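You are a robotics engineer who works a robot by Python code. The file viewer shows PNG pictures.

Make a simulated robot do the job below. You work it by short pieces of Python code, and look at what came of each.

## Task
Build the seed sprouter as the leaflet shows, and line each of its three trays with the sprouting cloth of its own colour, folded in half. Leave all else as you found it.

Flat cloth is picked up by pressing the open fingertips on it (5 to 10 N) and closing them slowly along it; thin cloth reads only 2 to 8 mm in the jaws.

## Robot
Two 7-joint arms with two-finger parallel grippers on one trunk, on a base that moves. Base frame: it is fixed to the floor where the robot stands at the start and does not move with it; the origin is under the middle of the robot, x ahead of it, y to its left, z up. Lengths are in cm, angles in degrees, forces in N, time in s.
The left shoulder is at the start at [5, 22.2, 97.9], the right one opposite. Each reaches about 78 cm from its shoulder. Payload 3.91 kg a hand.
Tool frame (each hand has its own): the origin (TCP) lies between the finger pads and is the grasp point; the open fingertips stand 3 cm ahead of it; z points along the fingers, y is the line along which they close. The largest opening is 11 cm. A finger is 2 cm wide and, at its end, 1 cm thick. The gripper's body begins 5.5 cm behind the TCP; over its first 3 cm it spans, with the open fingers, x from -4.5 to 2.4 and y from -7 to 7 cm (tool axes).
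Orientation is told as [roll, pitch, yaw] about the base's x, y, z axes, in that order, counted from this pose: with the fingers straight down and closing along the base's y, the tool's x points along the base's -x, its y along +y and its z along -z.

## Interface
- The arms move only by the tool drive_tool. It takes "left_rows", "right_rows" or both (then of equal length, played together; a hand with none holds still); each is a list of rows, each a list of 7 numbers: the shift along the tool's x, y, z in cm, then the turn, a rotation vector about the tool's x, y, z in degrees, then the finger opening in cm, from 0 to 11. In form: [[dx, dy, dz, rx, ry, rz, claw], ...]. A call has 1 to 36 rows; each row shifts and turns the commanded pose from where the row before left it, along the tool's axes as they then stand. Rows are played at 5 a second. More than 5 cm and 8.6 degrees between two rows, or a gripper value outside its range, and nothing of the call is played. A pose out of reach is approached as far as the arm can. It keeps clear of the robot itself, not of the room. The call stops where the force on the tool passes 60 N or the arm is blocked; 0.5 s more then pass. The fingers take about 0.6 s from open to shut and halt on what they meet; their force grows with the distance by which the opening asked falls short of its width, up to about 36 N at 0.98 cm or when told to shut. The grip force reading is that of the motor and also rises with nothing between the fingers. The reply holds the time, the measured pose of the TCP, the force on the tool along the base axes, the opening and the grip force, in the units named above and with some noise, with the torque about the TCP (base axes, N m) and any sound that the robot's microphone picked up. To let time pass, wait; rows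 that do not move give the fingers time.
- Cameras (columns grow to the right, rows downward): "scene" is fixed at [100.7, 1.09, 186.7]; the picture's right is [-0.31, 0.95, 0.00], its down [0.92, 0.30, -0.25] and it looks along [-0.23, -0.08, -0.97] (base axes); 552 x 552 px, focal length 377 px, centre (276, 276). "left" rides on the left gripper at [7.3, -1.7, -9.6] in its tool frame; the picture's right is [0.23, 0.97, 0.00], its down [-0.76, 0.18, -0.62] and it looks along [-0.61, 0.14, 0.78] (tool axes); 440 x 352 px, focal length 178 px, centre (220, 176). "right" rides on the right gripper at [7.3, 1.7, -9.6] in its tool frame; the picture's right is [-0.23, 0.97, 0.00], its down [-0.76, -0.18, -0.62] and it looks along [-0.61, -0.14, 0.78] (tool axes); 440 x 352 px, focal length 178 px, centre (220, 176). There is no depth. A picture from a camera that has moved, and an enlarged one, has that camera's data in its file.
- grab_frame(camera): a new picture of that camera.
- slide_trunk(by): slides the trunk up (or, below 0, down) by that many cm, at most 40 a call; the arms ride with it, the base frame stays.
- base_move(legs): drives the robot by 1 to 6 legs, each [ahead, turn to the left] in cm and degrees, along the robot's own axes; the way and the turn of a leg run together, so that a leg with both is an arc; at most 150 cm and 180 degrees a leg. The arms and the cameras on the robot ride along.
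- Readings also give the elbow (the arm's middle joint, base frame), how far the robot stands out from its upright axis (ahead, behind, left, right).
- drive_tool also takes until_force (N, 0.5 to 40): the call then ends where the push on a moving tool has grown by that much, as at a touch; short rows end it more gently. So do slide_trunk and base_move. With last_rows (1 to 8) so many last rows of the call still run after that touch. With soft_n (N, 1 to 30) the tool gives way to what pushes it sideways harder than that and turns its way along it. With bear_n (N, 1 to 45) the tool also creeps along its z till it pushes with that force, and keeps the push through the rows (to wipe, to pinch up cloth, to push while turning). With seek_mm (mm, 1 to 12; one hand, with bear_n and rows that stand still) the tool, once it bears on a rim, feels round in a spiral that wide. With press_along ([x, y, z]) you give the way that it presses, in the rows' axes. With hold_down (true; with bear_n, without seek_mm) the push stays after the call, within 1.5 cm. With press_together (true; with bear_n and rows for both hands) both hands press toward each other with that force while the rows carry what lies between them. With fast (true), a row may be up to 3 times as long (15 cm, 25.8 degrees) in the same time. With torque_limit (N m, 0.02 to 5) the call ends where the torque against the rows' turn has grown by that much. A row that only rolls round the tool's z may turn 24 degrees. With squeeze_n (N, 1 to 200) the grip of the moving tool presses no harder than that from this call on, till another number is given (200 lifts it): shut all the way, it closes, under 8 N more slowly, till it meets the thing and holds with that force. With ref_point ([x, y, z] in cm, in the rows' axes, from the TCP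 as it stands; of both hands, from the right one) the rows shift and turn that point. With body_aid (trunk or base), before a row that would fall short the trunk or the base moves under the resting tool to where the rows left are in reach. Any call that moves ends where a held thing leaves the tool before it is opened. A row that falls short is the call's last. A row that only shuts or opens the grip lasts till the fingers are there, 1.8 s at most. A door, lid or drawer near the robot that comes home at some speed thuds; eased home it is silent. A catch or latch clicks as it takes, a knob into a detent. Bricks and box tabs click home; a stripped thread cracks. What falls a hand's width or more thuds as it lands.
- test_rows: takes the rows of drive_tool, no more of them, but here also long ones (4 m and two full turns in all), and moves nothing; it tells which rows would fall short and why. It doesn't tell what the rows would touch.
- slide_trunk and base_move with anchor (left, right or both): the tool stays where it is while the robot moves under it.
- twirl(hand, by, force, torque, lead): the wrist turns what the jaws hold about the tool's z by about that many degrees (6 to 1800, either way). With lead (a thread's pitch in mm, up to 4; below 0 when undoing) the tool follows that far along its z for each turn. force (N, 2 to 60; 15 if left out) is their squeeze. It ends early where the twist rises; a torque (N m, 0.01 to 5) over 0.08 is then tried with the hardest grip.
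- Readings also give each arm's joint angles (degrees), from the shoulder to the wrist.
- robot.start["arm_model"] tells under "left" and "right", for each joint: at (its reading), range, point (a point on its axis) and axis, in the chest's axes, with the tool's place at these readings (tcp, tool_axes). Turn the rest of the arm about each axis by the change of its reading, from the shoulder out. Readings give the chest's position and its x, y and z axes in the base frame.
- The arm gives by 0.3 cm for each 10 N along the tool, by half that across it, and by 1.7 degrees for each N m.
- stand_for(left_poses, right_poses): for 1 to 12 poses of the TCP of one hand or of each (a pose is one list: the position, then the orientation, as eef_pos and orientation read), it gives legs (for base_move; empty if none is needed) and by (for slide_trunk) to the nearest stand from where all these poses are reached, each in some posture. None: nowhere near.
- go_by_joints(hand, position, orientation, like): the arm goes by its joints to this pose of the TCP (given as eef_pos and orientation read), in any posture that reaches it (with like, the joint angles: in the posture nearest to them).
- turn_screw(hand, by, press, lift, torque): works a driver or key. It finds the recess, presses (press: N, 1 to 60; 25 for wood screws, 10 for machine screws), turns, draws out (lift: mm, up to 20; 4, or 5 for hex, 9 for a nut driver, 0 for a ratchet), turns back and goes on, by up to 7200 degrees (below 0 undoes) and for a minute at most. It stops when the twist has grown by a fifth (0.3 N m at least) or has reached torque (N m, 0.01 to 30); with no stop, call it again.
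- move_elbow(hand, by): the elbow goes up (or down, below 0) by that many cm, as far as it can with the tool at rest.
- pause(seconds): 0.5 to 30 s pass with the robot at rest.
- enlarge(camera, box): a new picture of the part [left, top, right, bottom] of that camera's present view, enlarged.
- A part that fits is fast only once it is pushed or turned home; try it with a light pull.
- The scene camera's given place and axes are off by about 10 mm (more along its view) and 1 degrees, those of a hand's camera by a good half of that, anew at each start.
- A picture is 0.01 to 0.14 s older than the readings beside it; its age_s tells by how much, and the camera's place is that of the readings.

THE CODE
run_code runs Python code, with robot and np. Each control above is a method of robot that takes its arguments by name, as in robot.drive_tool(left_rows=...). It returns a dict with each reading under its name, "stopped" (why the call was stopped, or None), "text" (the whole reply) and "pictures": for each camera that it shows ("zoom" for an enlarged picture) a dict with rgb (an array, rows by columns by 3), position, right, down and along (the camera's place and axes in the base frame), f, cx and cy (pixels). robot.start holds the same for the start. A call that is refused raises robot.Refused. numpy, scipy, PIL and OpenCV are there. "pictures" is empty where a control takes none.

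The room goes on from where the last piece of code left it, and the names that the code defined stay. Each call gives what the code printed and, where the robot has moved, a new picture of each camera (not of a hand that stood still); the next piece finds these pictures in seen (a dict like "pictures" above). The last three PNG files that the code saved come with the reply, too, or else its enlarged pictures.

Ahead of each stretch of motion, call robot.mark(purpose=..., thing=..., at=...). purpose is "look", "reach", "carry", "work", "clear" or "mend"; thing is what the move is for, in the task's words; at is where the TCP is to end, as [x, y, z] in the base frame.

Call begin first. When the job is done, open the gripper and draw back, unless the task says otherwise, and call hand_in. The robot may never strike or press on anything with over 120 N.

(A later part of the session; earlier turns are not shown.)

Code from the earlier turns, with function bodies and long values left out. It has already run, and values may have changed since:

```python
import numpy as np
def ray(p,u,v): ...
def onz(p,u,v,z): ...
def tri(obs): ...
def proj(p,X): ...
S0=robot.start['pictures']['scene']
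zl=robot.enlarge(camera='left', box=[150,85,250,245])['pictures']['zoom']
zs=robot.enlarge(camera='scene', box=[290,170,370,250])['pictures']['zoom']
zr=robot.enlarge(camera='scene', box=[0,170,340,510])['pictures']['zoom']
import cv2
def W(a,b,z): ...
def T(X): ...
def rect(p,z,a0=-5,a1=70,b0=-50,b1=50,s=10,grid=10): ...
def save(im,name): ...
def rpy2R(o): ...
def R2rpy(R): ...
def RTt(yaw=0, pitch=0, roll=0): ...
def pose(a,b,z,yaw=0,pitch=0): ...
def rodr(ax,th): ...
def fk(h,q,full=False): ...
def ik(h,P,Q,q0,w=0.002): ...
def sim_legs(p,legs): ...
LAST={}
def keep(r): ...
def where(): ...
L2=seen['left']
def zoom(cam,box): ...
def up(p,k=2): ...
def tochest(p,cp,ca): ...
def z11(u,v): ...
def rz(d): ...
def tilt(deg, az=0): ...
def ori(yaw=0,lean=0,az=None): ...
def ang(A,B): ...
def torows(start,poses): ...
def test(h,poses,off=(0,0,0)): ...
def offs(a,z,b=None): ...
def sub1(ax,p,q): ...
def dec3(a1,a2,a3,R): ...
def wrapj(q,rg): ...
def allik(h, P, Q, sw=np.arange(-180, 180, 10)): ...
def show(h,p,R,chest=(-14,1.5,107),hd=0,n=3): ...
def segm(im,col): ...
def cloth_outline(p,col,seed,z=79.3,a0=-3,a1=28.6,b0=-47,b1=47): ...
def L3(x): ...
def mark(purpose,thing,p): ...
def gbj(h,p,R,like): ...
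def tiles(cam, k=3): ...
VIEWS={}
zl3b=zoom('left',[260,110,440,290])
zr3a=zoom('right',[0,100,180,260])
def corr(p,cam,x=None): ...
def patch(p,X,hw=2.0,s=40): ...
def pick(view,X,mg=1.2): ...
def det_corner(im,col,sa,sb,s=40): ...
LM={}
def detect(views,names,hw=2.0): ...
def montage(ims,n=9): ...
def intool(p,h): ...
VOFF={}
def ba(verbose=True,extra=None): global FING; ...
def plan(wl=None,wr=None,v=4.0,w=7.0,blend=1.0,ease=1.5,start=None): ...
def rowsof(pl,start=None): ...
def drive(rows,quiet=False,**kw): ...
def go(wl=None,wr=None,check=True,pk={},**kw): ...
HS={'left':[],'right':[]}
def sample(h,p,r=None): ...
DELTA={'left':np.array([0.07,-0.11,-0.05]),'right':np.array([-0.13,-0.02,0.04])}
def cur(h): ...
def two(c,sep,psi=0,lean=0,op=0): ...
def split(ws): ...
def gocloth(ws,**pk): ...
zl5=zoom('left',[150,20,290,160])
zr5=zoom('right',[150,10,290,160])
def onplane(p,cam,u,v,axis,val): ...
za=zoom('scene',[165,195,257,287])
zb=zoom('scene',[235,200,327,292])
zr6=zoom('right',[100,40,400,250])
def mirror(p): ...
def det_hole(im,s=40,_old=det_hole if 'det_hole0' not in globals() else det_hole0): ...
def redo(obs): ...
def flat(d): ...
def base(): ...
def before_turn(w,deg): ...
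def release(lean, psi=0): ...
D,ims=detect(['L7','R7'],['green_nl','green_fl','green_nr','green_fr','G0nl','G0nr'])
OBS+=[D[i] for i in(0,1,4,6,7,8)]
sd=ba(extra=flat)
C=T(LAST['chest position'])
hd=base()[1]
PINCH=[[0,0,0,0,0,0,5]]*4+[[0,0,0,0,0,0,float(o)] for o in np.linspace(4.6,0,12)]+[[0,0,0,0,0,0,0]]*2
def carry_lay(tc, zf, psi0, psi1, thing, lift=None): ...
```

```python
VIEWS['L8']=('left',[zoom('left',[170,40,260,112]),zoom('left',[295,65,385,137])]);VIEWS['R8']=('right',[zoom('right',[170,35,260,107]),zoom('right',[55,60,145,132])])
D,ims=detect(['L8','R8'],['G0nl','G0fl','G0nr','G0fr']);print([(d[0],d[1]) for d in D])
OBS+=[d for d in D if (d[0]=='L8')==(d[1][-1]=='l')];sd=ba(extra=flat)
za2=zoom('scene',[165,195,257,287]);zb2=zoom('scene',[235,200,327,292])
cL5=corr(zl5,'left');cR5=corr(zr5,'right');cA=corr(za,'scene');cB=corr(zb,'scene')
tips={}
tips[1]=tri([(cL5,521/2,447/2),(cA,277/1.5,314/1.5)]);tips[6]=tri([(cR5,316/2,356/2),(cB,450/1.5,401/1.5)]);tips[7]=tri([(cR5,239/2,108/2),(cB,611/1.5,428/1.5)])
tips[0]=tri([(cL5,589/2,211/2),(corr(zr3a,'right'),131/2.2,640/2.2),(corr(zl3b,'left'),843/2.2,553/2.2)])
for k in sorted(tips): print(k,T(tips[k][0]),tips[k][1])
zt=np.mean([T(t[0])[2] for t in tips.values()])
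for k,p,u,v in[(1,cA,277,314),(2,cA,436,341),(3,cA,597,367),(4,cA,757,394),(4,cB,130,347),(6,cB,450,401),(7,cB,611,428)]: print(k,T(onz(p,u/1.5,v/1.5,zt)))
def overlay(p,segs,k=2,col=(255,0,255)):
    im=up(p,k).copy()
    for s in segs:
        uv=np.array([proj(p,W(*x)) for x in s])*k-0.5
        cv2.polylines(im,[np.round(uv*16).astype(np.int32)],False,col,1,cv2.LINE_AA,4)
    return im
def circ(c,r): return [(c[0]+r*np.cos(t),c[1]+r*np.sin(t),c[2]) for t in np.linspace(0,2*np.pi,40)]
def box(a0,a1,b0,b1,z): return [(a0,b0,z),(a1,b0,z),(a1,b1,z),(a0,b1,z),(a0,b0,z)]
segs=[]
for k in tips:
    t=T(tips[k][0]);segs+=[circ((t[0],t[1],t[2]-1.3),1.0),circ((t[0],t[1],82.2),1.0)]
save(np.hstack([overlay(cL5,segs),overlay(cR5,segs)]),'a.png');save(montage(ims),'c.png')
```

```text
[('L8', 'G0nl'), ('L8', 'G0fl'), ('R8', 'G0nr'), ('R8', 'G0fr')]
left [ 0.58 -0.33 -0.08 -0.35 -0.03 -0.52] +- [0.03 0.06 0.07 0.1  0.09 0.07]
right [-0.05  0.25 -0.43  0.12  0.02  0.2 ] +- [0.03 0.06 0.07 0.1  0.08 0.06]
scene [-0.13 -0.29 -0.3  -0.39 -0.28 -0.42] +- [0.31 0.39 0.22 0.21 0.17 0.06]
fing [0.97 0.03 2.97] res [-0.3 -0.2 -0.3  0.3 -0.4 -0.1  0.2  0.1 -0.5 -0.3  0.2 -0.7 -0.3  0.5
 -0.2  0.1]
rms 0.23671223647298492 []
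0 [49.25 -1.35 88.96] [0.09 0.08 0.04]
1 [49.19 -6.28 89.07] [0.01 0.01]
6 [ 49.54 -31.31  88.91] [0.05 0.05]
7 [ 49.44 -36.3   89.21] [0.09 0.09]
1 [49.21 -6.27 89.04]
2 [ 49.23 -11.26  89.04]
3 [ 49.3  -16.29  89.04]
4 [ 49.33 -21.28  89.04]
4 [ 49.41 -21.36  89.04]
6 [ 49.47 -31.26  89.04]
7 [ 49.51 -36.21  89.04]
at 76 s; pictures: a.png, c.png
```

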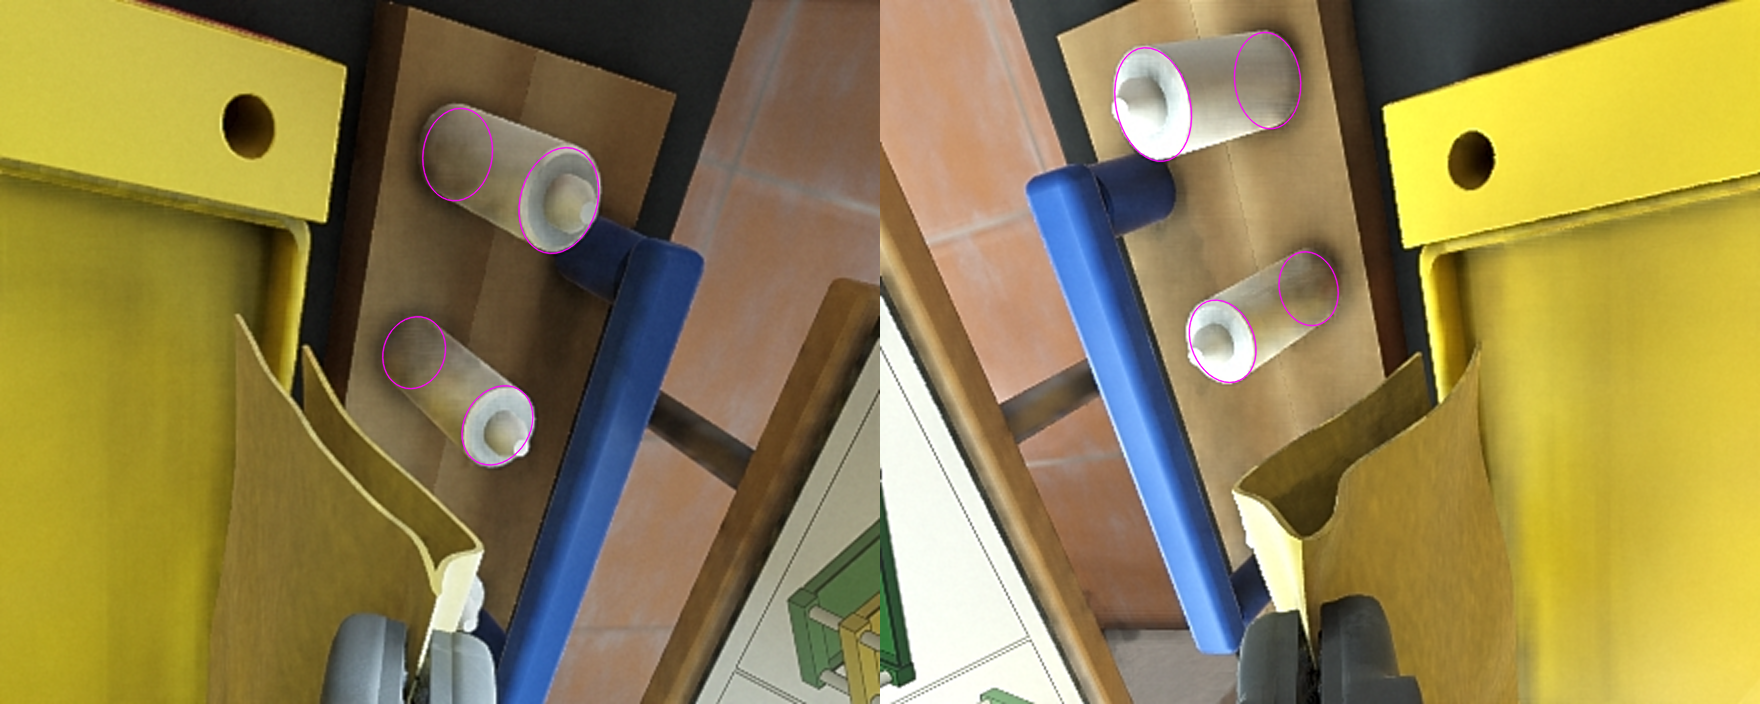

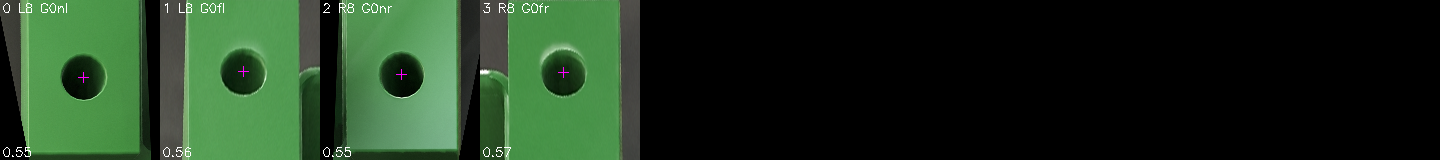

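```python
POST=[np.array([49.18+0.045*k,-1.3-5*k]) for k in range(8)]
for p,u,v in[(cA,252/1.5,241/1.5),(cA,637/1.5,304/1.5),(cB,186/1.5,288/1.5),(cB,579/1.5,353/1.5)]: print(T(onz(p,u,v,82.2)))
def handle_segs(a,b,zt,yaw=0.5,Lh=7.5,w=1.0,th=1.2,zb=82.2,r=0.9):
    Q=rz(yaw);f=lambda s:[np.array([a,b,0])+Q@np.array(x) for x in s]
    return [f(box(-w,w,-Lh,Lh,zt)),f(box(-w,w,-Lh,Lh,zt-th))]+[f(circ((0,s*6.5,zb),r)) for s in(1,-1)]
segs=handle_segs(53.25,-9.3,86.4)+handle_segs(53.42,-28.3,86.4)
save(np.hstack([overlay(cL5,segs),overlay(cR5,segs)]),'a.png')
save(np.hstack([overlay(corr(za2,'scene'),segs,1.5)[100:450],overlay(corr(zb2,'scene'),segs,1.5)[150:500]]),'b.png')
save(np.hstack([overlay(corr(zl3b,'left'),segs,2),overlay(corr(zr6,'right'),segs,2)]),'c.png')
C=T(LAST['chest position']);hd=base()[1]
def reach(h,p,R,C=C,hd=hd):
    d,s=allik(h,rz(hd).T@(np.array(p,float)-C),rz(hd).T@R);s=[x for x in s if x[1][5]<0 and 40<=x[0]<=140]
    if not s: return '%s d=%.1f NONE'%(np.round(p,1),d)
    b=max(s,key=lambda x:x[2]);return '%s d=%.1f sw%d mg%.0f q=%s'%(np.round(p,1),d,b[0],b[2],b[1].round(0))
for cb in(10,13):
  for ca_ in(19.3,):
    print('centre',ca_,cb)
    for z in(88,96.5):
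        for da in(-6.5,6.5):
            for db in(-16,16): print('  ',reach('right',(ca_+da,cb+db,z),ori(20)))
    print('  handle',reach('right',(ca_,cb+16,104),ori(0)))
for k in range(8): print(reach('right',(*POST[k],87.5),ori(0)))
```

```text
[53.83 -2.85 82.2 ]
[ 53.96 -15.81  82.2 ]
[ 54.04 -21.79  82.2 ]
[ 54.15 -34.84  82.2 ]
centre 19.3 10
   [12.8 -6.  88. ] d=22.7 sw90 mg32 q=[  75.   52. -103.  142.   65.  -83.   91.]
   [12.8 26.  88. ] d=48.1 sw80 mg11 q=[ 74. -12. -93.  78.  75. -87.  88.]
   [25.8 -6.  88. ] d=33.4 sw100 mg38 q=[  88.   52. -109.  119.   79.  -73.   66.]
   [25.8 26.  88. ] d=53.9 sw80 mg12 q=[ 76. -11. -89.  54.  76. -85.  63.]
   [12.8 -6.  96.5] d=20.5 NONE
   [12.8 26.  96.5] d=47.1 sw90 mg11 q=[ 89. -12. -91.  81.  89. -89.  91.]
   [25.8 -6.  96.5] d=31.9 sw100 mg35 q=[ 102.   54. -107.  122.   92.  -80.   65.]
   [25.8 26.  96.5] d=53.0 sw90 mg13 q=[ 89. -10. -91.  59.  89. -89.  66.]
  handle [ 19.3  26.  104. ] d=50.1 sw100 mg13 q=[102. -10. -92.  71. 102. -90.  98.]
centre 19.3 13
   [12.8 -3.  88. ] d=24.4 sw90 mg32 q=[  78.   44. -103.  139.   67.  -83.   95.]
   [12.8 29.  88. ] d=50.8 sw80 mg5 q=[ 74. -18. -93.  68.  75. -86.  85.]
   [25.8 -3.  88. ] d=34.6 sw100 mg39 q=[  88.   46. -108.  116.   80.  -73.   69.]
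   [25.8 29.  88. ] d=56.4 sw80 mg3 q=[ 76. -20. -89.  40.  77. -84.  58.]
   [12.8 -3.  96.5] d=22.4 sw100 mg36 q=[ 101.   43. -105.  143.   89.  -79.   97.]
   [12.8 29.  96.5] d=49.9 sw90 mg5 q=[ 89. -18. -91.  71.  89. -89.  87.]
   [25.8 -3.  96.5] d=33.1 sw100 mg35 q=[ 101.   48. -105.  119.   93.  -80.   68.]
   [25.8 29.  96.5] d=55.6 sw90 mg5 q=[ 89. -18. -91.  46.  89. -89.  61.]
  handle [ 19.3  29.  104. ] d=52.7 sw100 mg7 q=[101. -16. -92.  60. 102. -91.  94.]
[49.2 -1.3 87.5] d=56.4 sw100 mg38 q=[  83.   19. -101.   40.   96.  -77.   38.]
[49.2 -6.3 87.5] d=55.2 sw100 mg39 q=[  83.   28. -100.   48.   95.  -76.   37.]
[ 49.3 -11.3  87.5] d=54.4 sw100 mg39 q=[  83.   36. -100.   52.   94.  -76.   34.]
[ 49.3 -16.3  87.5] d=54.0 sw100 mg39 q=[ 83.  42. -99.  54.  94. -76.  30.]
[ 49.4 -21.3  87.5] d=54.2 sw100 mg39 q=[ 82.  47. -98.  53.  94. -76.  24.]
[ 49.4 -26.3  87.5] d=54.7 sw100 mg39 q=[ 81.  51. -96.  50.  94. -76.  17.]
[ 49.4 -31.3  87.5] d=55.7 sw100 mg39 q=[ 80.  53. -95.  44.  95. -76.   9.]
[ 49.5 -36.3  87.5] d=57.2 sw110 mg41 q=[  83.   52. -106.   34.  106.  -74.   -2.]
at 76 s; pictures: a.png, b.png, c.png
```

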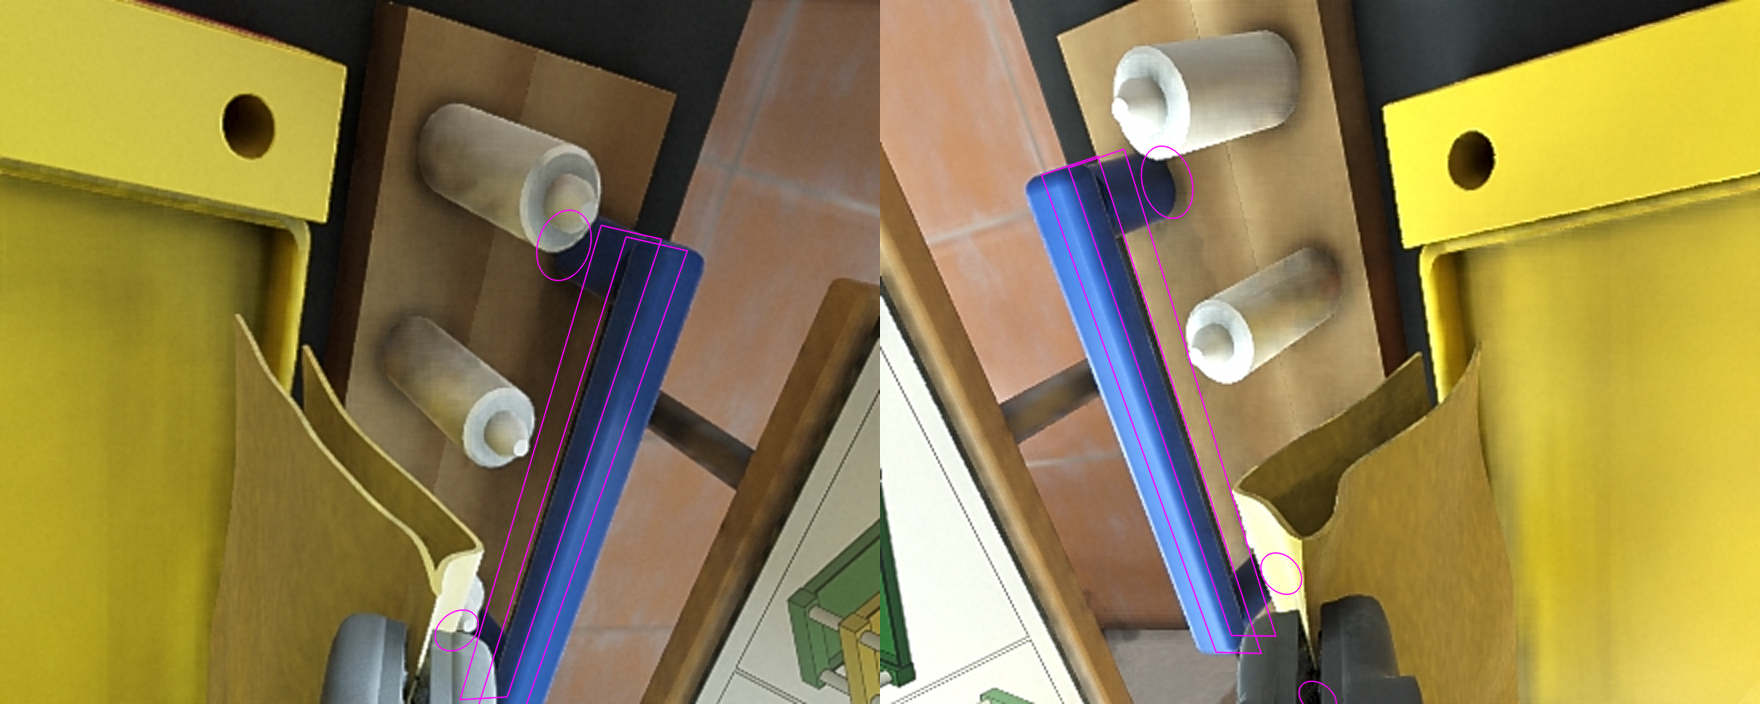

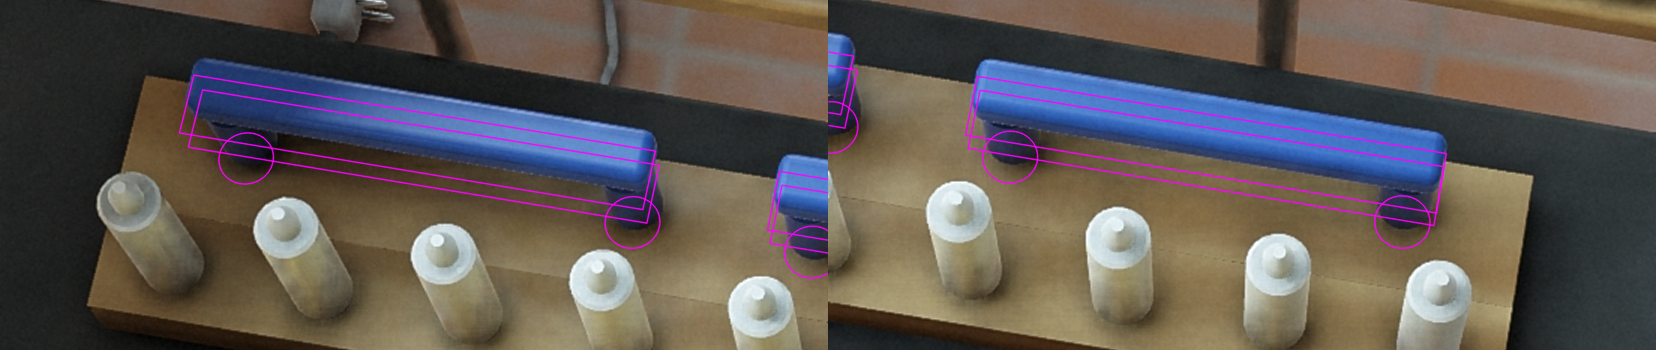

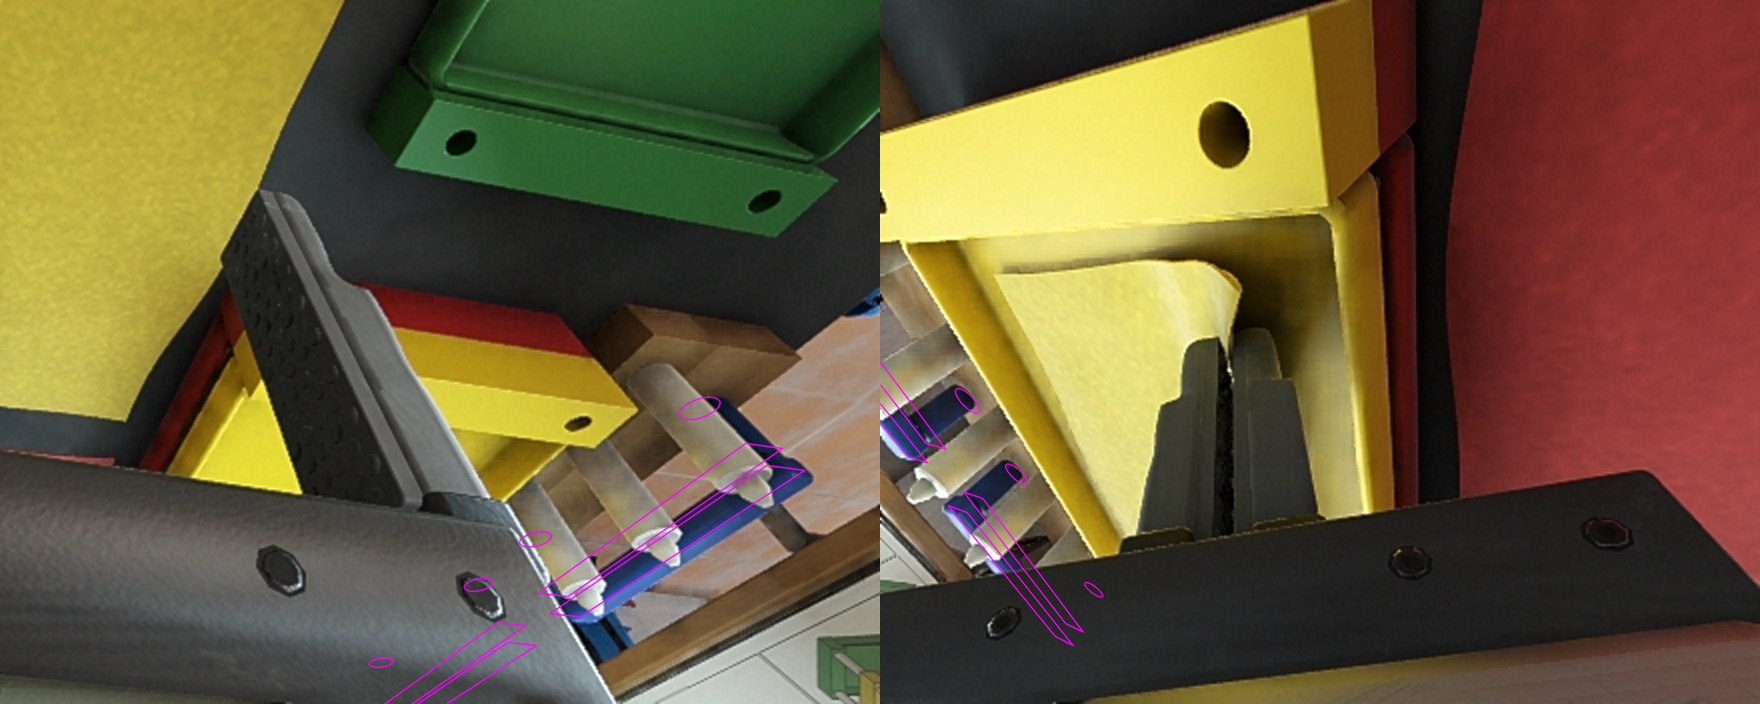

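```python
def tipw(tip,R,op): return (np.array(tip,float)-3*R[:,2],R,op)
def trayframe(pre):
    h={k:LM[pre+k] for k in('nl','fl','nr','fr')};c=np.mean(list(h.values()),0);d=(h['nl']+h['fl']-h['nr']-h['fr'])/2
    return c,np.degrees(np.arctan2(-d[0],d[1])),np.linalg.norm(d)
gc,gpsi,gl_=trayframe('G0');print(gc,gpsi,gl_)
rel=release(30)
st={h:rel[h][-1] for h in rel}
def traygrip(c,psi,h,dz,op,lean=0,da=0):
    sg=1 if h=='left' else -1
    return tipw(np.array(c)+rz(psi)@np.array([da+0.8*np.sin(np.radians(lean)),sg*15.88,dz]),ori(psi,lean),op)
wl=[tipw((33.5,36.3,87.5),ori(-70,27,0),3),traygrip(gc,gpsi,'left',4.5,5,20)]
wr=[tipw((33.5,13.5,87.5),ori(70,24,0),3),traygrip(gc,gpsi,'right',4.5,5,0)]
pl=plan(wl,wr,start=st,v=[2.5,3],w=7.5,ease=1.0,blend=1.5)
rows=rowsof({h:rel[h]+pl[h] for h in rel});print(len(rows['left_rows']));t=robot.test_rows(**rows)['text'];print(t)
if 'every row' in t:
    mark('clear','green cloth',wl[-1][0]);r=drive(rows)
where()
```

```text
[38.31 24.93 82.8 ] 0.2523281945504787 32.12279960920452
21
every row is in reach
t 80.7 stopped None ["left joints allow a turn about the tool's z of: [190.0, -150.0]", "right joints allow a turn about the tool's z of: [100.0, -240.0]", 'stops so far: 1']
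base [-15.33   1.84] 17.8 chest [-15.26   1.57 116.73]
left [37.43 40.73 90.26] [ -0.  -20.1   0.5] open 4.88 grip 0.1 F [-0.76 -1.81  1.  ] q [84.0, 32.5, -97.0, 64.5, 83.9, -59.4, 17.2] elbow [  3.05  45.89 113.8 ]
right [38.24  9.05 90.31] [-0.1 -0.1  0.4] open 5.04 grip 0.0 F [-3.36  1.27 -1.9 ] q [78.8, 19.0, -85.8, 69.2, 79.8, -86.8, 67.6] elbow [ 25.55 -16.8  111.3 ]
at 81 s; pictures: scene, right, left
```

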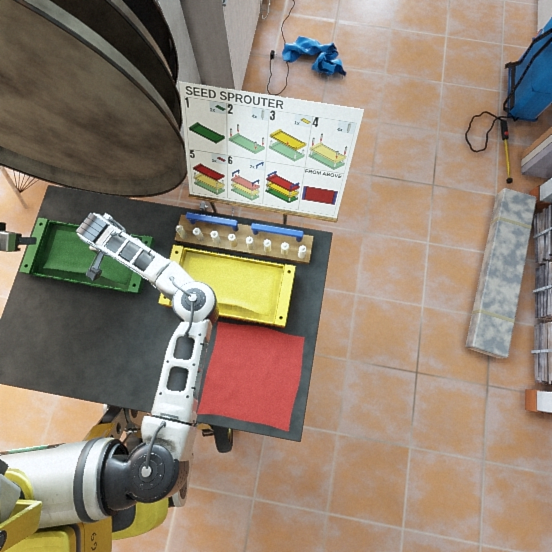

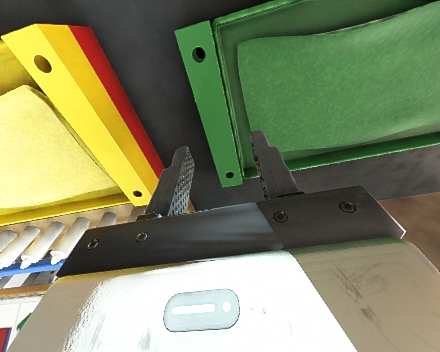

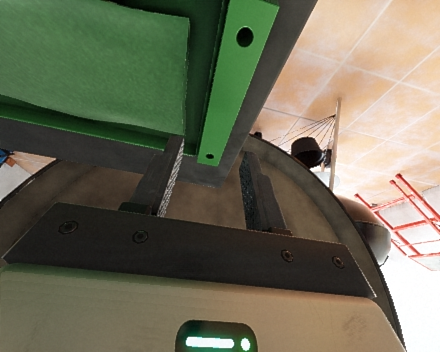

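```python
def snap(view,cam,names,size=80):
    p0=robot.grab_frame(camera=cam)['pictures'][cam];ps=[];ok=[]
    Wd,Hd=(552,552) if cam=='scene' else (440,352)
    for n in names:
        pc=corr(p0,cam)
        if (W(*LM[n])-pc['position'])@pc['along']<2: continue
        u,v=proj(pc,W(*LM[n]))
        if not(6<u<Wd-6 and 6<v<Hd-6): continue
        if cam!='scene' and v>(205+0.15*(u-60) if cam=='left' else 235-0.15*(u-60)): continue
        w=size*(1.15 if cam=='scene' else 1);hh=w*Hd/Wd
        x=np.clip(u-w/2,0,Wd-w);y=np.clip(v-hh/2,0,Hd-hh);ps.append(zoom(cam,[round(x),round(y),round(x+w),round(y+hh)]));ok.append(n)
    VIEWS[view]=(cam,ps+[p0])
    return detect([view],ok)
D1,i1=snap('L9','left',['G0nl','G0fl']);D2,i2=snap('R9','right',['G0nr','G0fr','Y0nl','Y0fl'])
save(montage(i1+i2),'c.png')
OBS+=D1+D2;sd=ba(extra=flat);gc,gpsi,gl_=trayframe('G0');print(gc,gpsi,gl_,trayframe('Y0'),VOFF['L9'],VOFF['R9'])
sample('left',VIEWS['L9'][1][-1]);sample('right',VIEWS['R9'][1][-1])
for h in HS:
    A=np.vstack([np.c_[s[1],np.eye(3)] for s in HS[h]]);b=np.concatenate([s[2]-s[0] for s in HS[h]]);print((A@np.r_[7.27,-1.69 if h=='left' else 1.69,-9.6,DELTA[h]]-b).round(2))
save(np.vstack([rect(corr(VIEWS['L9'][1][-1],'left'),80.2,29,48,6,44,s=25,grid=2),rect(corr(VIEWS['R9'][1][-1],'right'),80.2,29,48,6,44,s=25,grid=2)]),'a.png')
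mark('reach','green tray',traygrip(gc,gpsi,'left',-1.7,5,20)[0])
r=go([traygrip(gc,gpsi,'left',-1.7,5,20)],[traygrip(gc,gpsi,'right',-1.7,5,0)],pk=dict(v=2));where()
```

```text
left [ 0.58 -0.36 -0.09 -0.36 -0.04 -0.53] +- [0.03 0.05 0.06 0.09 0.09 0.07]
right [-0.05  0.22 -0.44  0.07  0.02  0.22] +- [0.03 0.05 0.06 0.09 0.08 0.06]
scene [-0.01 -0.29 -0.28 -0.39 -0.34 -0.4 ] +- [0.3  0.37 0.22 0.2  0.17 0.06]
fing [0.98 0.04 3.  ] res [-0.3 -0.2 -0.3  0.3 -0.3 -0.1  0.3  0.1 -0.6 -0.2  0.1 -0.6 -0.5  0.5
 -0.4  0.1]
rms 0.2382225201246654 []
[38.32 24.95 82.78] 0.21372256426068315 32.17415869106627 (array([ 36.38, -17.67,  85.75]), np.float64(0.2699569207905558), np.float64(32.124080459194545)) [-0.06 -0.04 -0.02  0.02 -0.02 -0.02] [ 0.07 -0.03 -0.04  0.    0.02  0.03]
[-0.01  0.01 -0.   -0.01 -0.   -0.01  0.   -0.02 -0.03]
[-0.01  0.01 -0.    0.02  0.01  0.01  0.01  0.02  0.01]
t 82.2 stopped None ["left joints allow a turn about the tool's z of: [180.0, -160.0]", "right joints allow a turn about the tool's z of: [110.0, -230.0]", 'stops so far: 1']
base [-15.33   1.84] 17.8 chest [-15.26   1.57 116.68]
left [37.6  40.69 83.95] [ -0.  -20.1  -0.2] open 4.88 grip 0.1 F [-0.79  0.11  0.7 ] q [77.8, 29.0, -98.6, 57.7, 83.5, -52.5, 14.2] elbow [  3.85  44.37 110.7 ]
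right [38.23  9.03 84.01] [-0.1 -0.2 -0. ] open 5.04 grip 0.2 F [-4.27  2.71  0.8 ] q [72.7, 17.0, -87.4, 64.2, 75.9, -80.7, 65.9] elbow [ 24.85 -15.99 108.1 ]
at 82 s; pictures: scene, right, left, c.png, a.png
```

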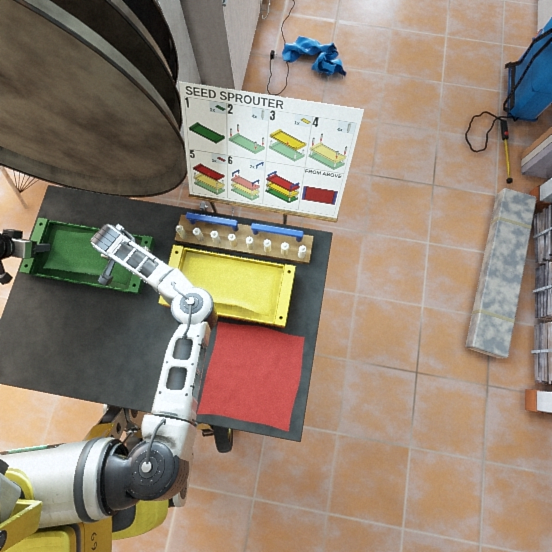

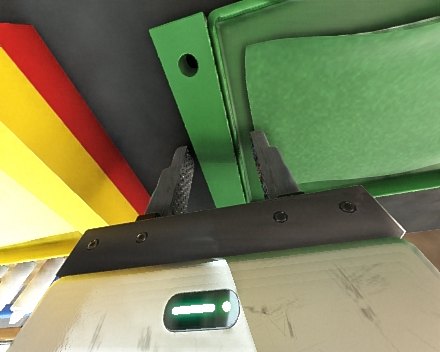

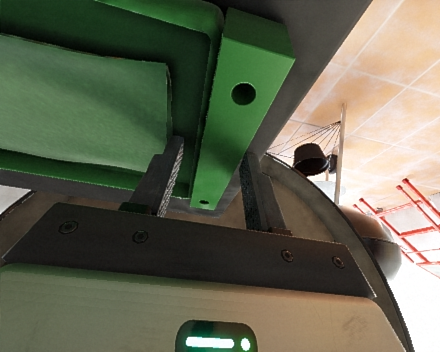

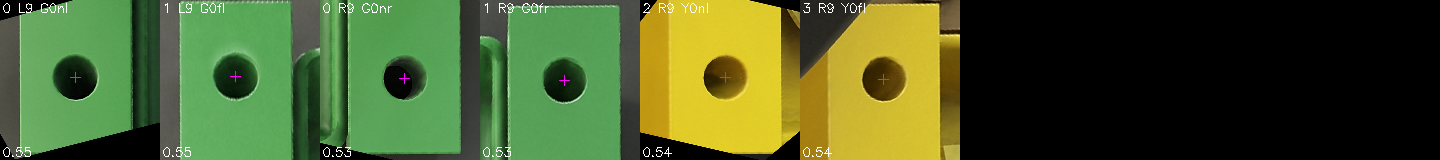

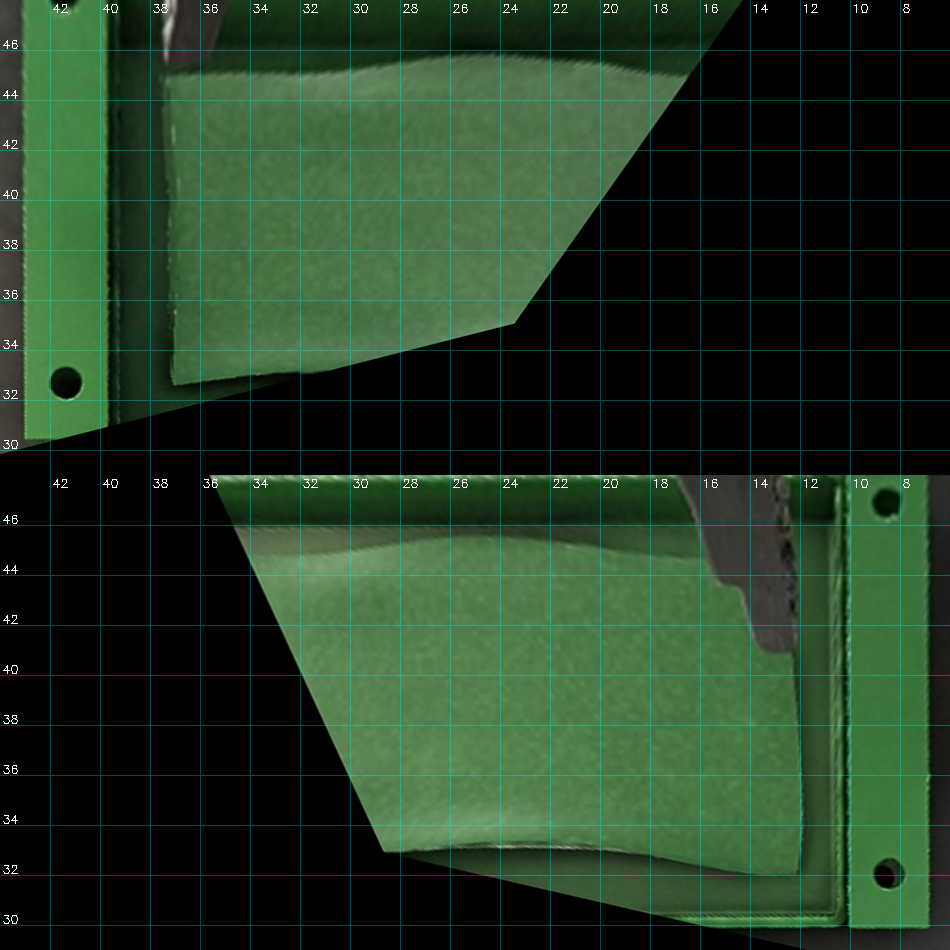

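```python
def still(o,n=1): return [[0,0,0,0,0,0,float(o)]]*n
rows=still(4.0)+still(3.2)+still(2.0)
r=drive(dict(left_rows=rows,right_rows=rows));where()
assert 2.8<LAST['left_opening']<3.8 and 2.8<LAST['right_opening']<3.8
def rigid(c0,psi0,c1,psi1,op,base_=None):
    out={}
    for h in('left','right'):
        P,R,_=(base_ or {}).get(h) or cur(h);Q=rz(psi1-psi0);out[h]=(np.array(c1,float)+Q@(P-np.array(c0)),Q@R,op)
    return out
def gorigid(c0,psi0,cs,op,pk={},**kw):
    ws=[rigid(c0,psi0,c,p,op) for c,p in cs];st={h:cur(h)[:2]+(op,) for h in('left','right')}
    return go([w['left'] for w in ws],[w['right'] for w in ws],pk=dict(start=st,**pk),**kw)
z=gc[2]
mark('carry','green tray',(18,27.4,84))
r=gorigid(gc,gpsi,[((gc[0]-1,gc[1],z+7.5),gpsi),((17.9,11.5,z+7.5),0),((17.9,11.5,z+0.6),0)],2.0,pk=dict(v=[2.5,3.2,2.2],blend=1.3,ease=2));where()
```

```text
t 83.4 stopped None ["left joints allow a turn about the tool's z of: [180.0, -160.0]", "right joints allow a turn about the tool's z of: [110.0, -230.0]", 'stops so far: 1']
base [-15.33   1.84] 17.8 chest [-15.26   1.57 116.68]
left [37.61 40.78 83.96] [  0.1 -20.1  -0. ] open 3.17 grip 36.0 F [-0.5   2.19  0.1 ] q [77.8, 29.0, -98.6, 57.6, 83.4, -52.5, 14.2] elbow [  3.85  44.37 110.7 ]
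right [38.24  8.97 83.99] [-0.2 -0.2 -0. ] open 3.17 grip 36.2 F [-4.65 -0.06  1.  ] q [72.7, 17.0, -87.4, 64.2, 75.9, -80.8, 65.9] elbow [ 24.85 -15.99 108.1 ]
t 86.9 stopped None ["left joints allow a turn about the tool's z of: [270.0, -180.0]", "right joints allow a turn about the tool's z of: [80.0, -290.0]", 'stops so far: 1']
base [-15.33   1.84] 17.8 chest [-15.22   1.6  116.75]
left [17.18 27.33 84.46] [  0.4 -20.1  -0. ] open 3.17 grip 35.1 F [-0.21  3.56 -2.3 ] q [79.5, 47.4, -109.6, 122.8, 48.1, -63.7, 70.2] elbow [ -3.6   50.35 112.1 ]
right [17.73 -4.42 84.44] [-0.1 -0.3 -0.1] open 3.17 grip 36.1 F [-1.34 -3.85 -3.3 ] q [65.0, 49.9, -93.9, 129.6, 62.5, -83.1, 99.9] elbow [ 20.71 -32.78 107.9 ]
at 87 s; pictures: scene, right, left
```

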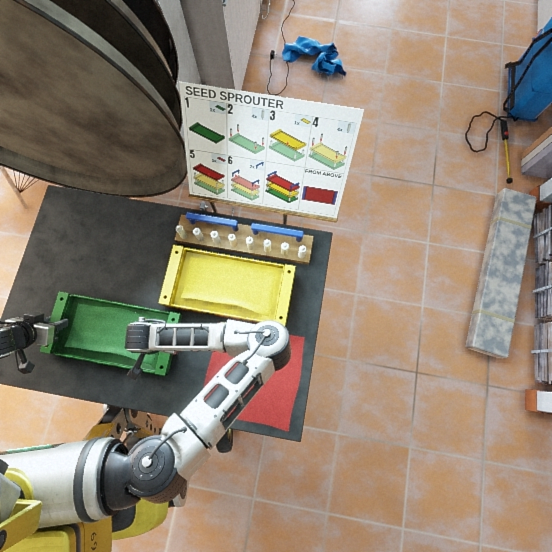

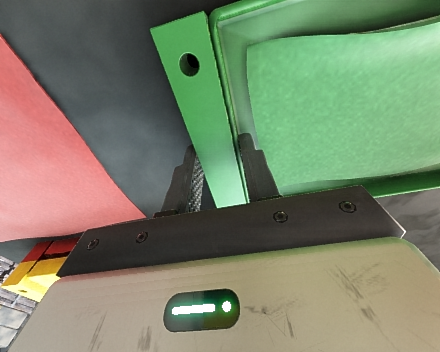

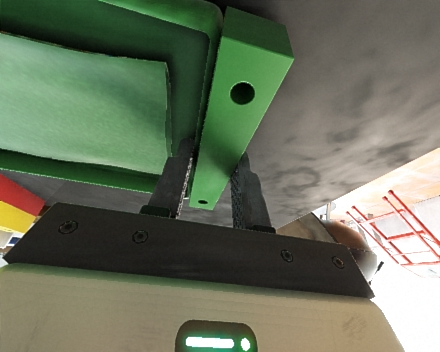

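```python
def postpose(ab,zb,lean,op,yaw=90):
    # zb: height of the lower end of the post's body
    R=ori(yaw,lean);return (np.array([ab[0],ab[1],zb+3.5])-1.3*R[:,2],R,op)
def dz_rows(h,dzs,ops):
    P,R,_=cur(h);return torows((P,R),[(P+np.array([0,0,d]),R,o) for d,o in zip(dzs,ops)])
dzs=[-0.3,-0.5,-0.5,-0.5,-0.5,0.3,2.3,4.5,5.8];ops=[2,2,2,4,5,5,5,5,5]
mark('clear','green tray',(17.8,-4.4,90))
r=drive({h+'_rows':dz_rows(h,dzs,ops) for h in('left','right')});where()
for nm,a,b in[('nl',11.4,27.55),('fl',24.4,27.55),('nr',11.4,-4.55),('fr',24.4,-4.55)]: LM['G1'+nm]=np.array([a,b,82.78])
D1,i1=snap('L10','left',['G1nl','G1fl']);D2,i2=snap('R10','right',['G1nr','G1fr','Y0nl']);D3,i3=snap('S10','scene',['G1nl','G1fl','G1nr','G1fr'])
save(montage(i1+i2+i3),'c.png')
def tp(h,ws): 
    rows=torows(cur(h),ws);return robot.test_rows(**{h+'_rows':rows})['text']
for k,hole,ln in[(0,(24.4,27.5),15),(1,(11.4,27.5),15),(7,(24.4,-4.5),-15),(6,(11.4,-4.5),-15)]:
    print(k,tp('right',[postpose(POST[k],92,ln,3),postpose(POST[k],82.2,ln,3),postpose(POST[k],92,ln,3),postpose(hole,92,ln,3),postpose(hole,82.8,ln,3),postpose(hole,101,ln,3)]))
```

```text
t 89.8 stopped None ["left joints allow a turn about the tool's z of: [260.0, -110.0]", "right joints allow a turn about the tool's z of: [70.0, -280.0]", 'stops so far: 1']
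base [-15.33   1.84] 17.8 chest [-15.26   1.57 116.77]
left [17.22 27.25 90.3 ] [ -0.1 -20.1  -0.2] open 4.97 grip 0.0 F [-0.2   0.73 -2.2 ] q [86.2, 49.9, -105.2, 127.6, 57.9, -68.4, 67.2] elbow [ -4.31  51.05 114.9 ]
right [17.76 -4.39 90.39] [-0.1 -0.2 -0.5] open 4.97 grip 0.0 F [-2.36  0.43  0.8 ] q [72.0, 51.0, -88.7, 134.2, 73.0, -88.9, 101.6] elbow [ 21.39 -32.98 110.6 ]
0 every row is in reach
1 right hand would fall short: row 4, 5, 6 (row 4: the arm would meet the other arm; short by 7.1 cm and 0.0 degrees; the last pose is in reach with the trunk moved by -10.0 cm; with body_aid the robot looks for a place from which the rows are in reach)
7 every row is in reach
6 every row is in reach
at 90 s; pictures: scene, right, left, c.png
```

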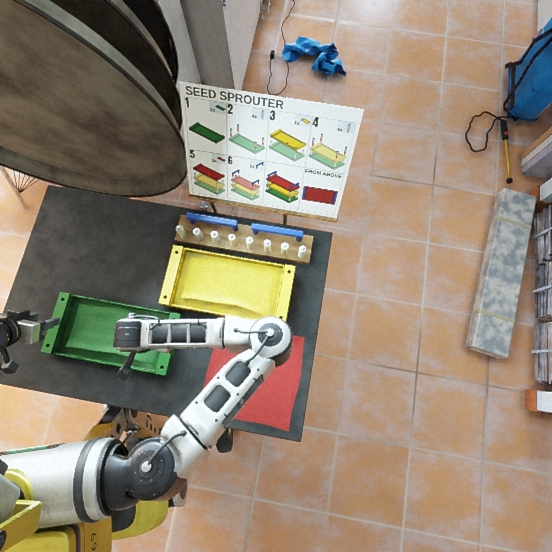

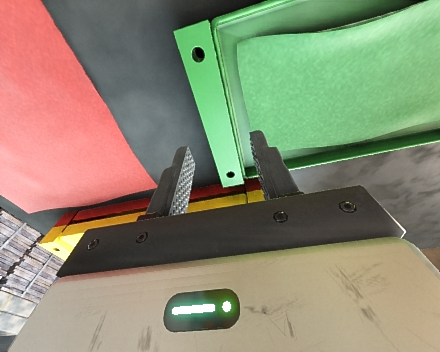

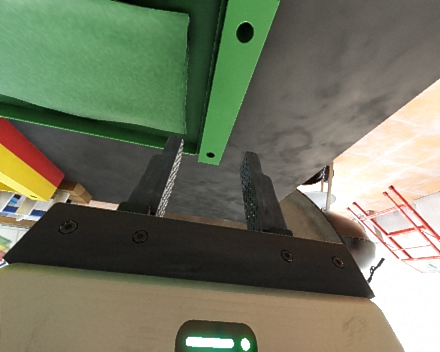

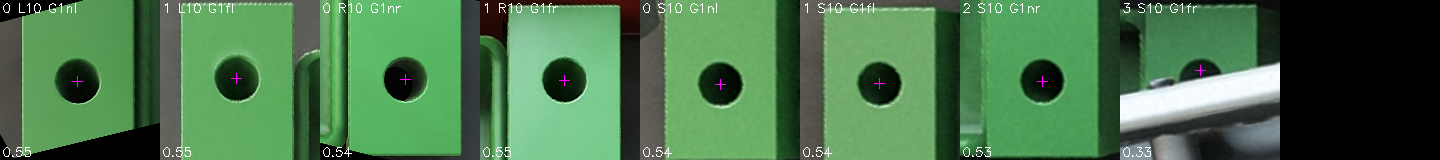

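```python
OBS+=D1+D2+D3[:3]
def flat(d):
    r=[]
    ts=sorted({k[:2] for k in d if '_' not in k})
    for t in ts:
        ks=[k for k in d if k.startswith(t) and '_' not in k];zm=np.mean([d[k][2] for k in ks]);r+=[(d[k][2]-zm)/0.02 for k in ks]
    r+=[(d['G1nl'][2]-d['G0nl'][2])/0.02]
    return r
sd=ba(extra=flat)
for n in sd:
    if n.startswith('G1'): print(n,LM[n],sd[n])
print(VOFF['L10'],VOFF['R10'])
wl=[((18,31,95),ori(0,18),5),((20,45,97),ori(0,10),5),((20,45,97),ori(0,10),5)]
wr=[((24,-4,96),ori(15,3),4.5),postpose(POST[0]+[-1,0],90.5,15,3.2),postpose(POST[0],89,15,3.2)]
mark('reach','post 1',postpose(POST[0],82.2,15,3.2)[0])
r=go(wl,wr,pk=dict(v=[3,4,2],w=7.5));where()
RP=seen_=robot.grab_frame(camera='right')['pictures']['right']
zp=zoom('right',[150,20,290,132+40])
def post_segs(ab,zb): return [circ((ab[0],ab[1],zb),1.0),circ((ab[0],ab[1],zb+5.5),1.0),circ((ab[0],ab[1],zb+6.8),0.2)]
segs=sum([post_segs(p,82.2) for p in POST],[])+handle_segs(53.9,-9.3,86.5,w=0.9,r=0.85)+handle_segs(54.08,-28.3,86.5,w=0.9,r=0.85)
save(overlay(corr(zp,'right'),segs,2.5),'a.png')
```

```text
left [ 0.58 -0.36 -0.1  -0.36 -0.04 -0.53] +- [0.03 0.05 0.06 0.09 0.08 0.07]
right [-0.05  0.22 -0.45  0.06  0.02  0.22] +- [0.03 0.05 0.06 0.09 0.08 0.06]
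scene [ 0.1  -0.33 -0.24 -0.41 -0.39 -0.39] +- [0.29 0.35 0.21 0.19 0.16 0.06]
fing [0.98 0.05 3.01] res [-0.3 -0.2 -0.3  0.3 -0.3 -0.1  0.3  0.1 -0.6 -0.2  0.1 -0.6 -0.5  0.5
 -0.4  0.1]
rms 0.24145635772616444 []
G1fl [24.34 27.6  82.79] [0.07 0.05 0.08]
G1fr [24.38 -4.61 82.79] [0.09 0.06 0.08]
G1nl [11.33 27.59 82.79] [0.05 0.05 0.08]
G1nr [11.41 -4.63 82.79] [0.05 0.05 0.08]
[-0.02 -0.04 -0.01  0.02 -0.01 -0.  ] [ 0.03 -0.02 -0.01  0.01  0.01  0.01]
t 93.4 stopped None ["left joints allow a turn about the tool's z of: [190.0, -150.0]", "right joints allow a turn about the tool's z of: [220.0, -120.0]", 'stops so far: 1']
base [-15.33   1.84] 17.8 chest [-15.25   1.58 116.64]
left [20.06 44.9  97.13] [  0.2 -10.4  -0.2] open 4.97 grip 0.1 F [ 0.31 -0.65 -0.9 ] q [96.8, 63.4, -100.2, 102.7, 88.1, -75.8, 21.6] elbow [-10.85  53.37 118.1 ]
right [49.06 -1.53 93.64] [  0.3 -15.2  90.1] open 3.22 grip 0.0 F [-2.58  0.36  0.5 ] q [80.6, 31.0, -79.7, 52.5, 92.5, -80.1, -52.6] elbow [ 25.39 -23.03 112.6 ]
at 93 s; pictures: scene, right, left, a.png
```

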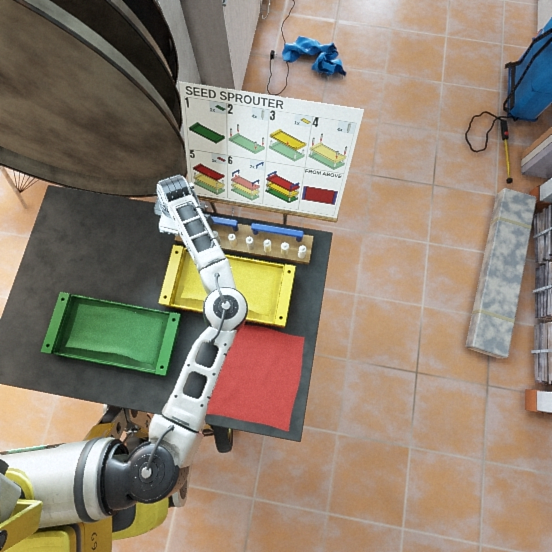

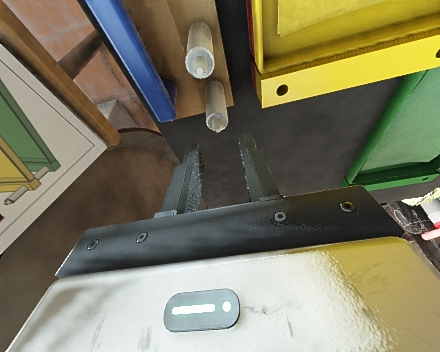

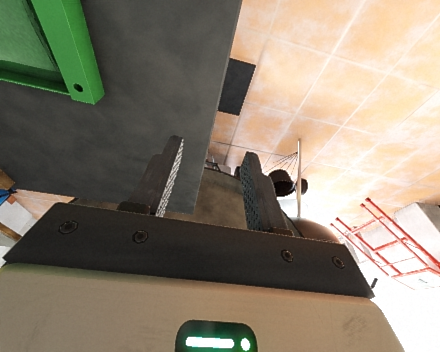

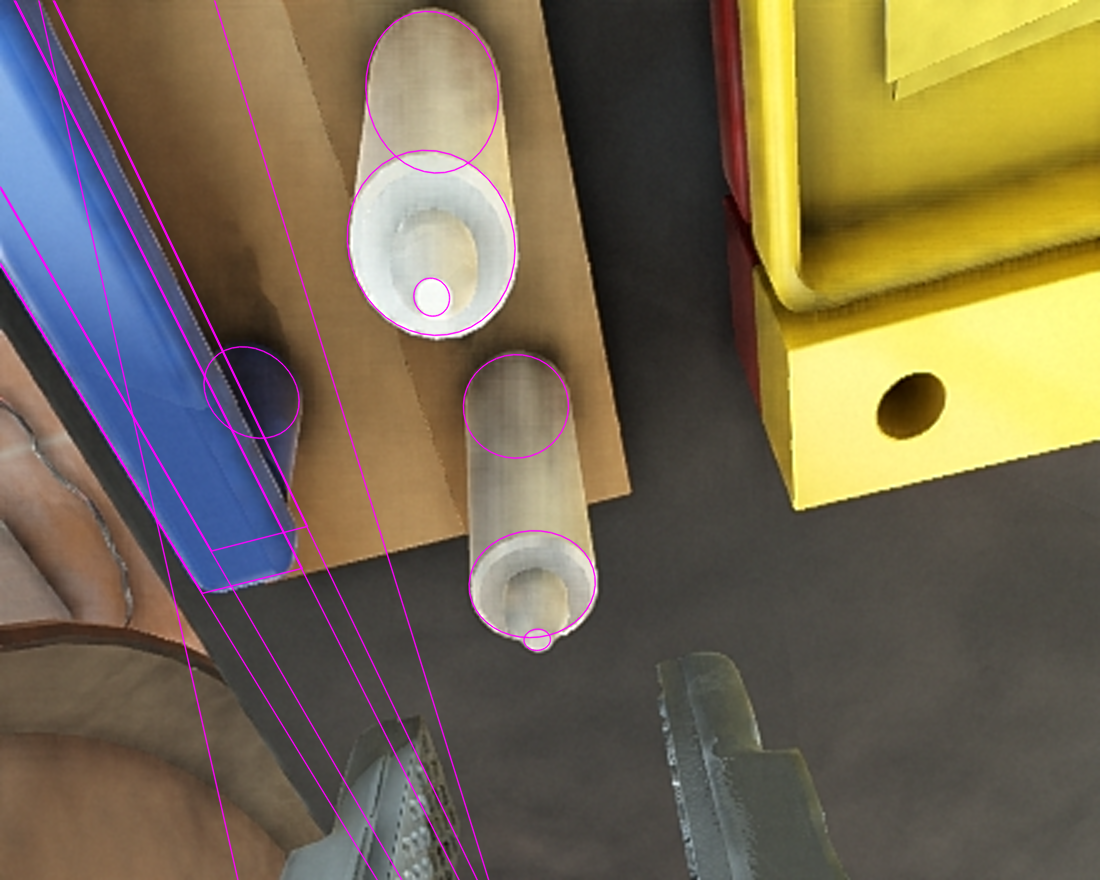

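```python
zq=zoom('right',[60,100,150,172]);zs_=zoom('scene',[300,185,370,255]);
a1=corr(zl,'left');a2=corr(zs,'scene')
print('stand corner',T(tri([(a1,212,240),(a2,325,363)])[0]),'leaflet bottom',T(tri([(a1,205,238),(a2,322,331)])[0]))
c=corr(RP,'right')
print(T(onz(c,118,143,88.5)),T(onz(c,107,146,89.3)),T(onz(c,10,35,88.5)))
cS=corr(S0,'scene');print([T(onz(cS,*p,89.3)) for p in[(336,218),(188,193)]],[T(onz(cS,*p,113.7)) for p in[(363,110),(180,82)]])
save(up(zq,2),'a.png')
```

```text
stand corner [ 58.81 -44.47  87.96] leaflet bottom [ 59.83 -43.94  88.77]
[58.54 -2.02 88.5 ] [58.98 -2.55 89.3 ] [ 58.89 -10.5   88.5 ]
[array([ 59.54, -43.85,  89.3 ]), array([59.51, -1.65, 89.3 ])] [array([ 75.6 , -43.93, 113.7 ]), array([ 75.51,  -1.68, 113.7 ])]
at 93 s; pictures: a.png
```

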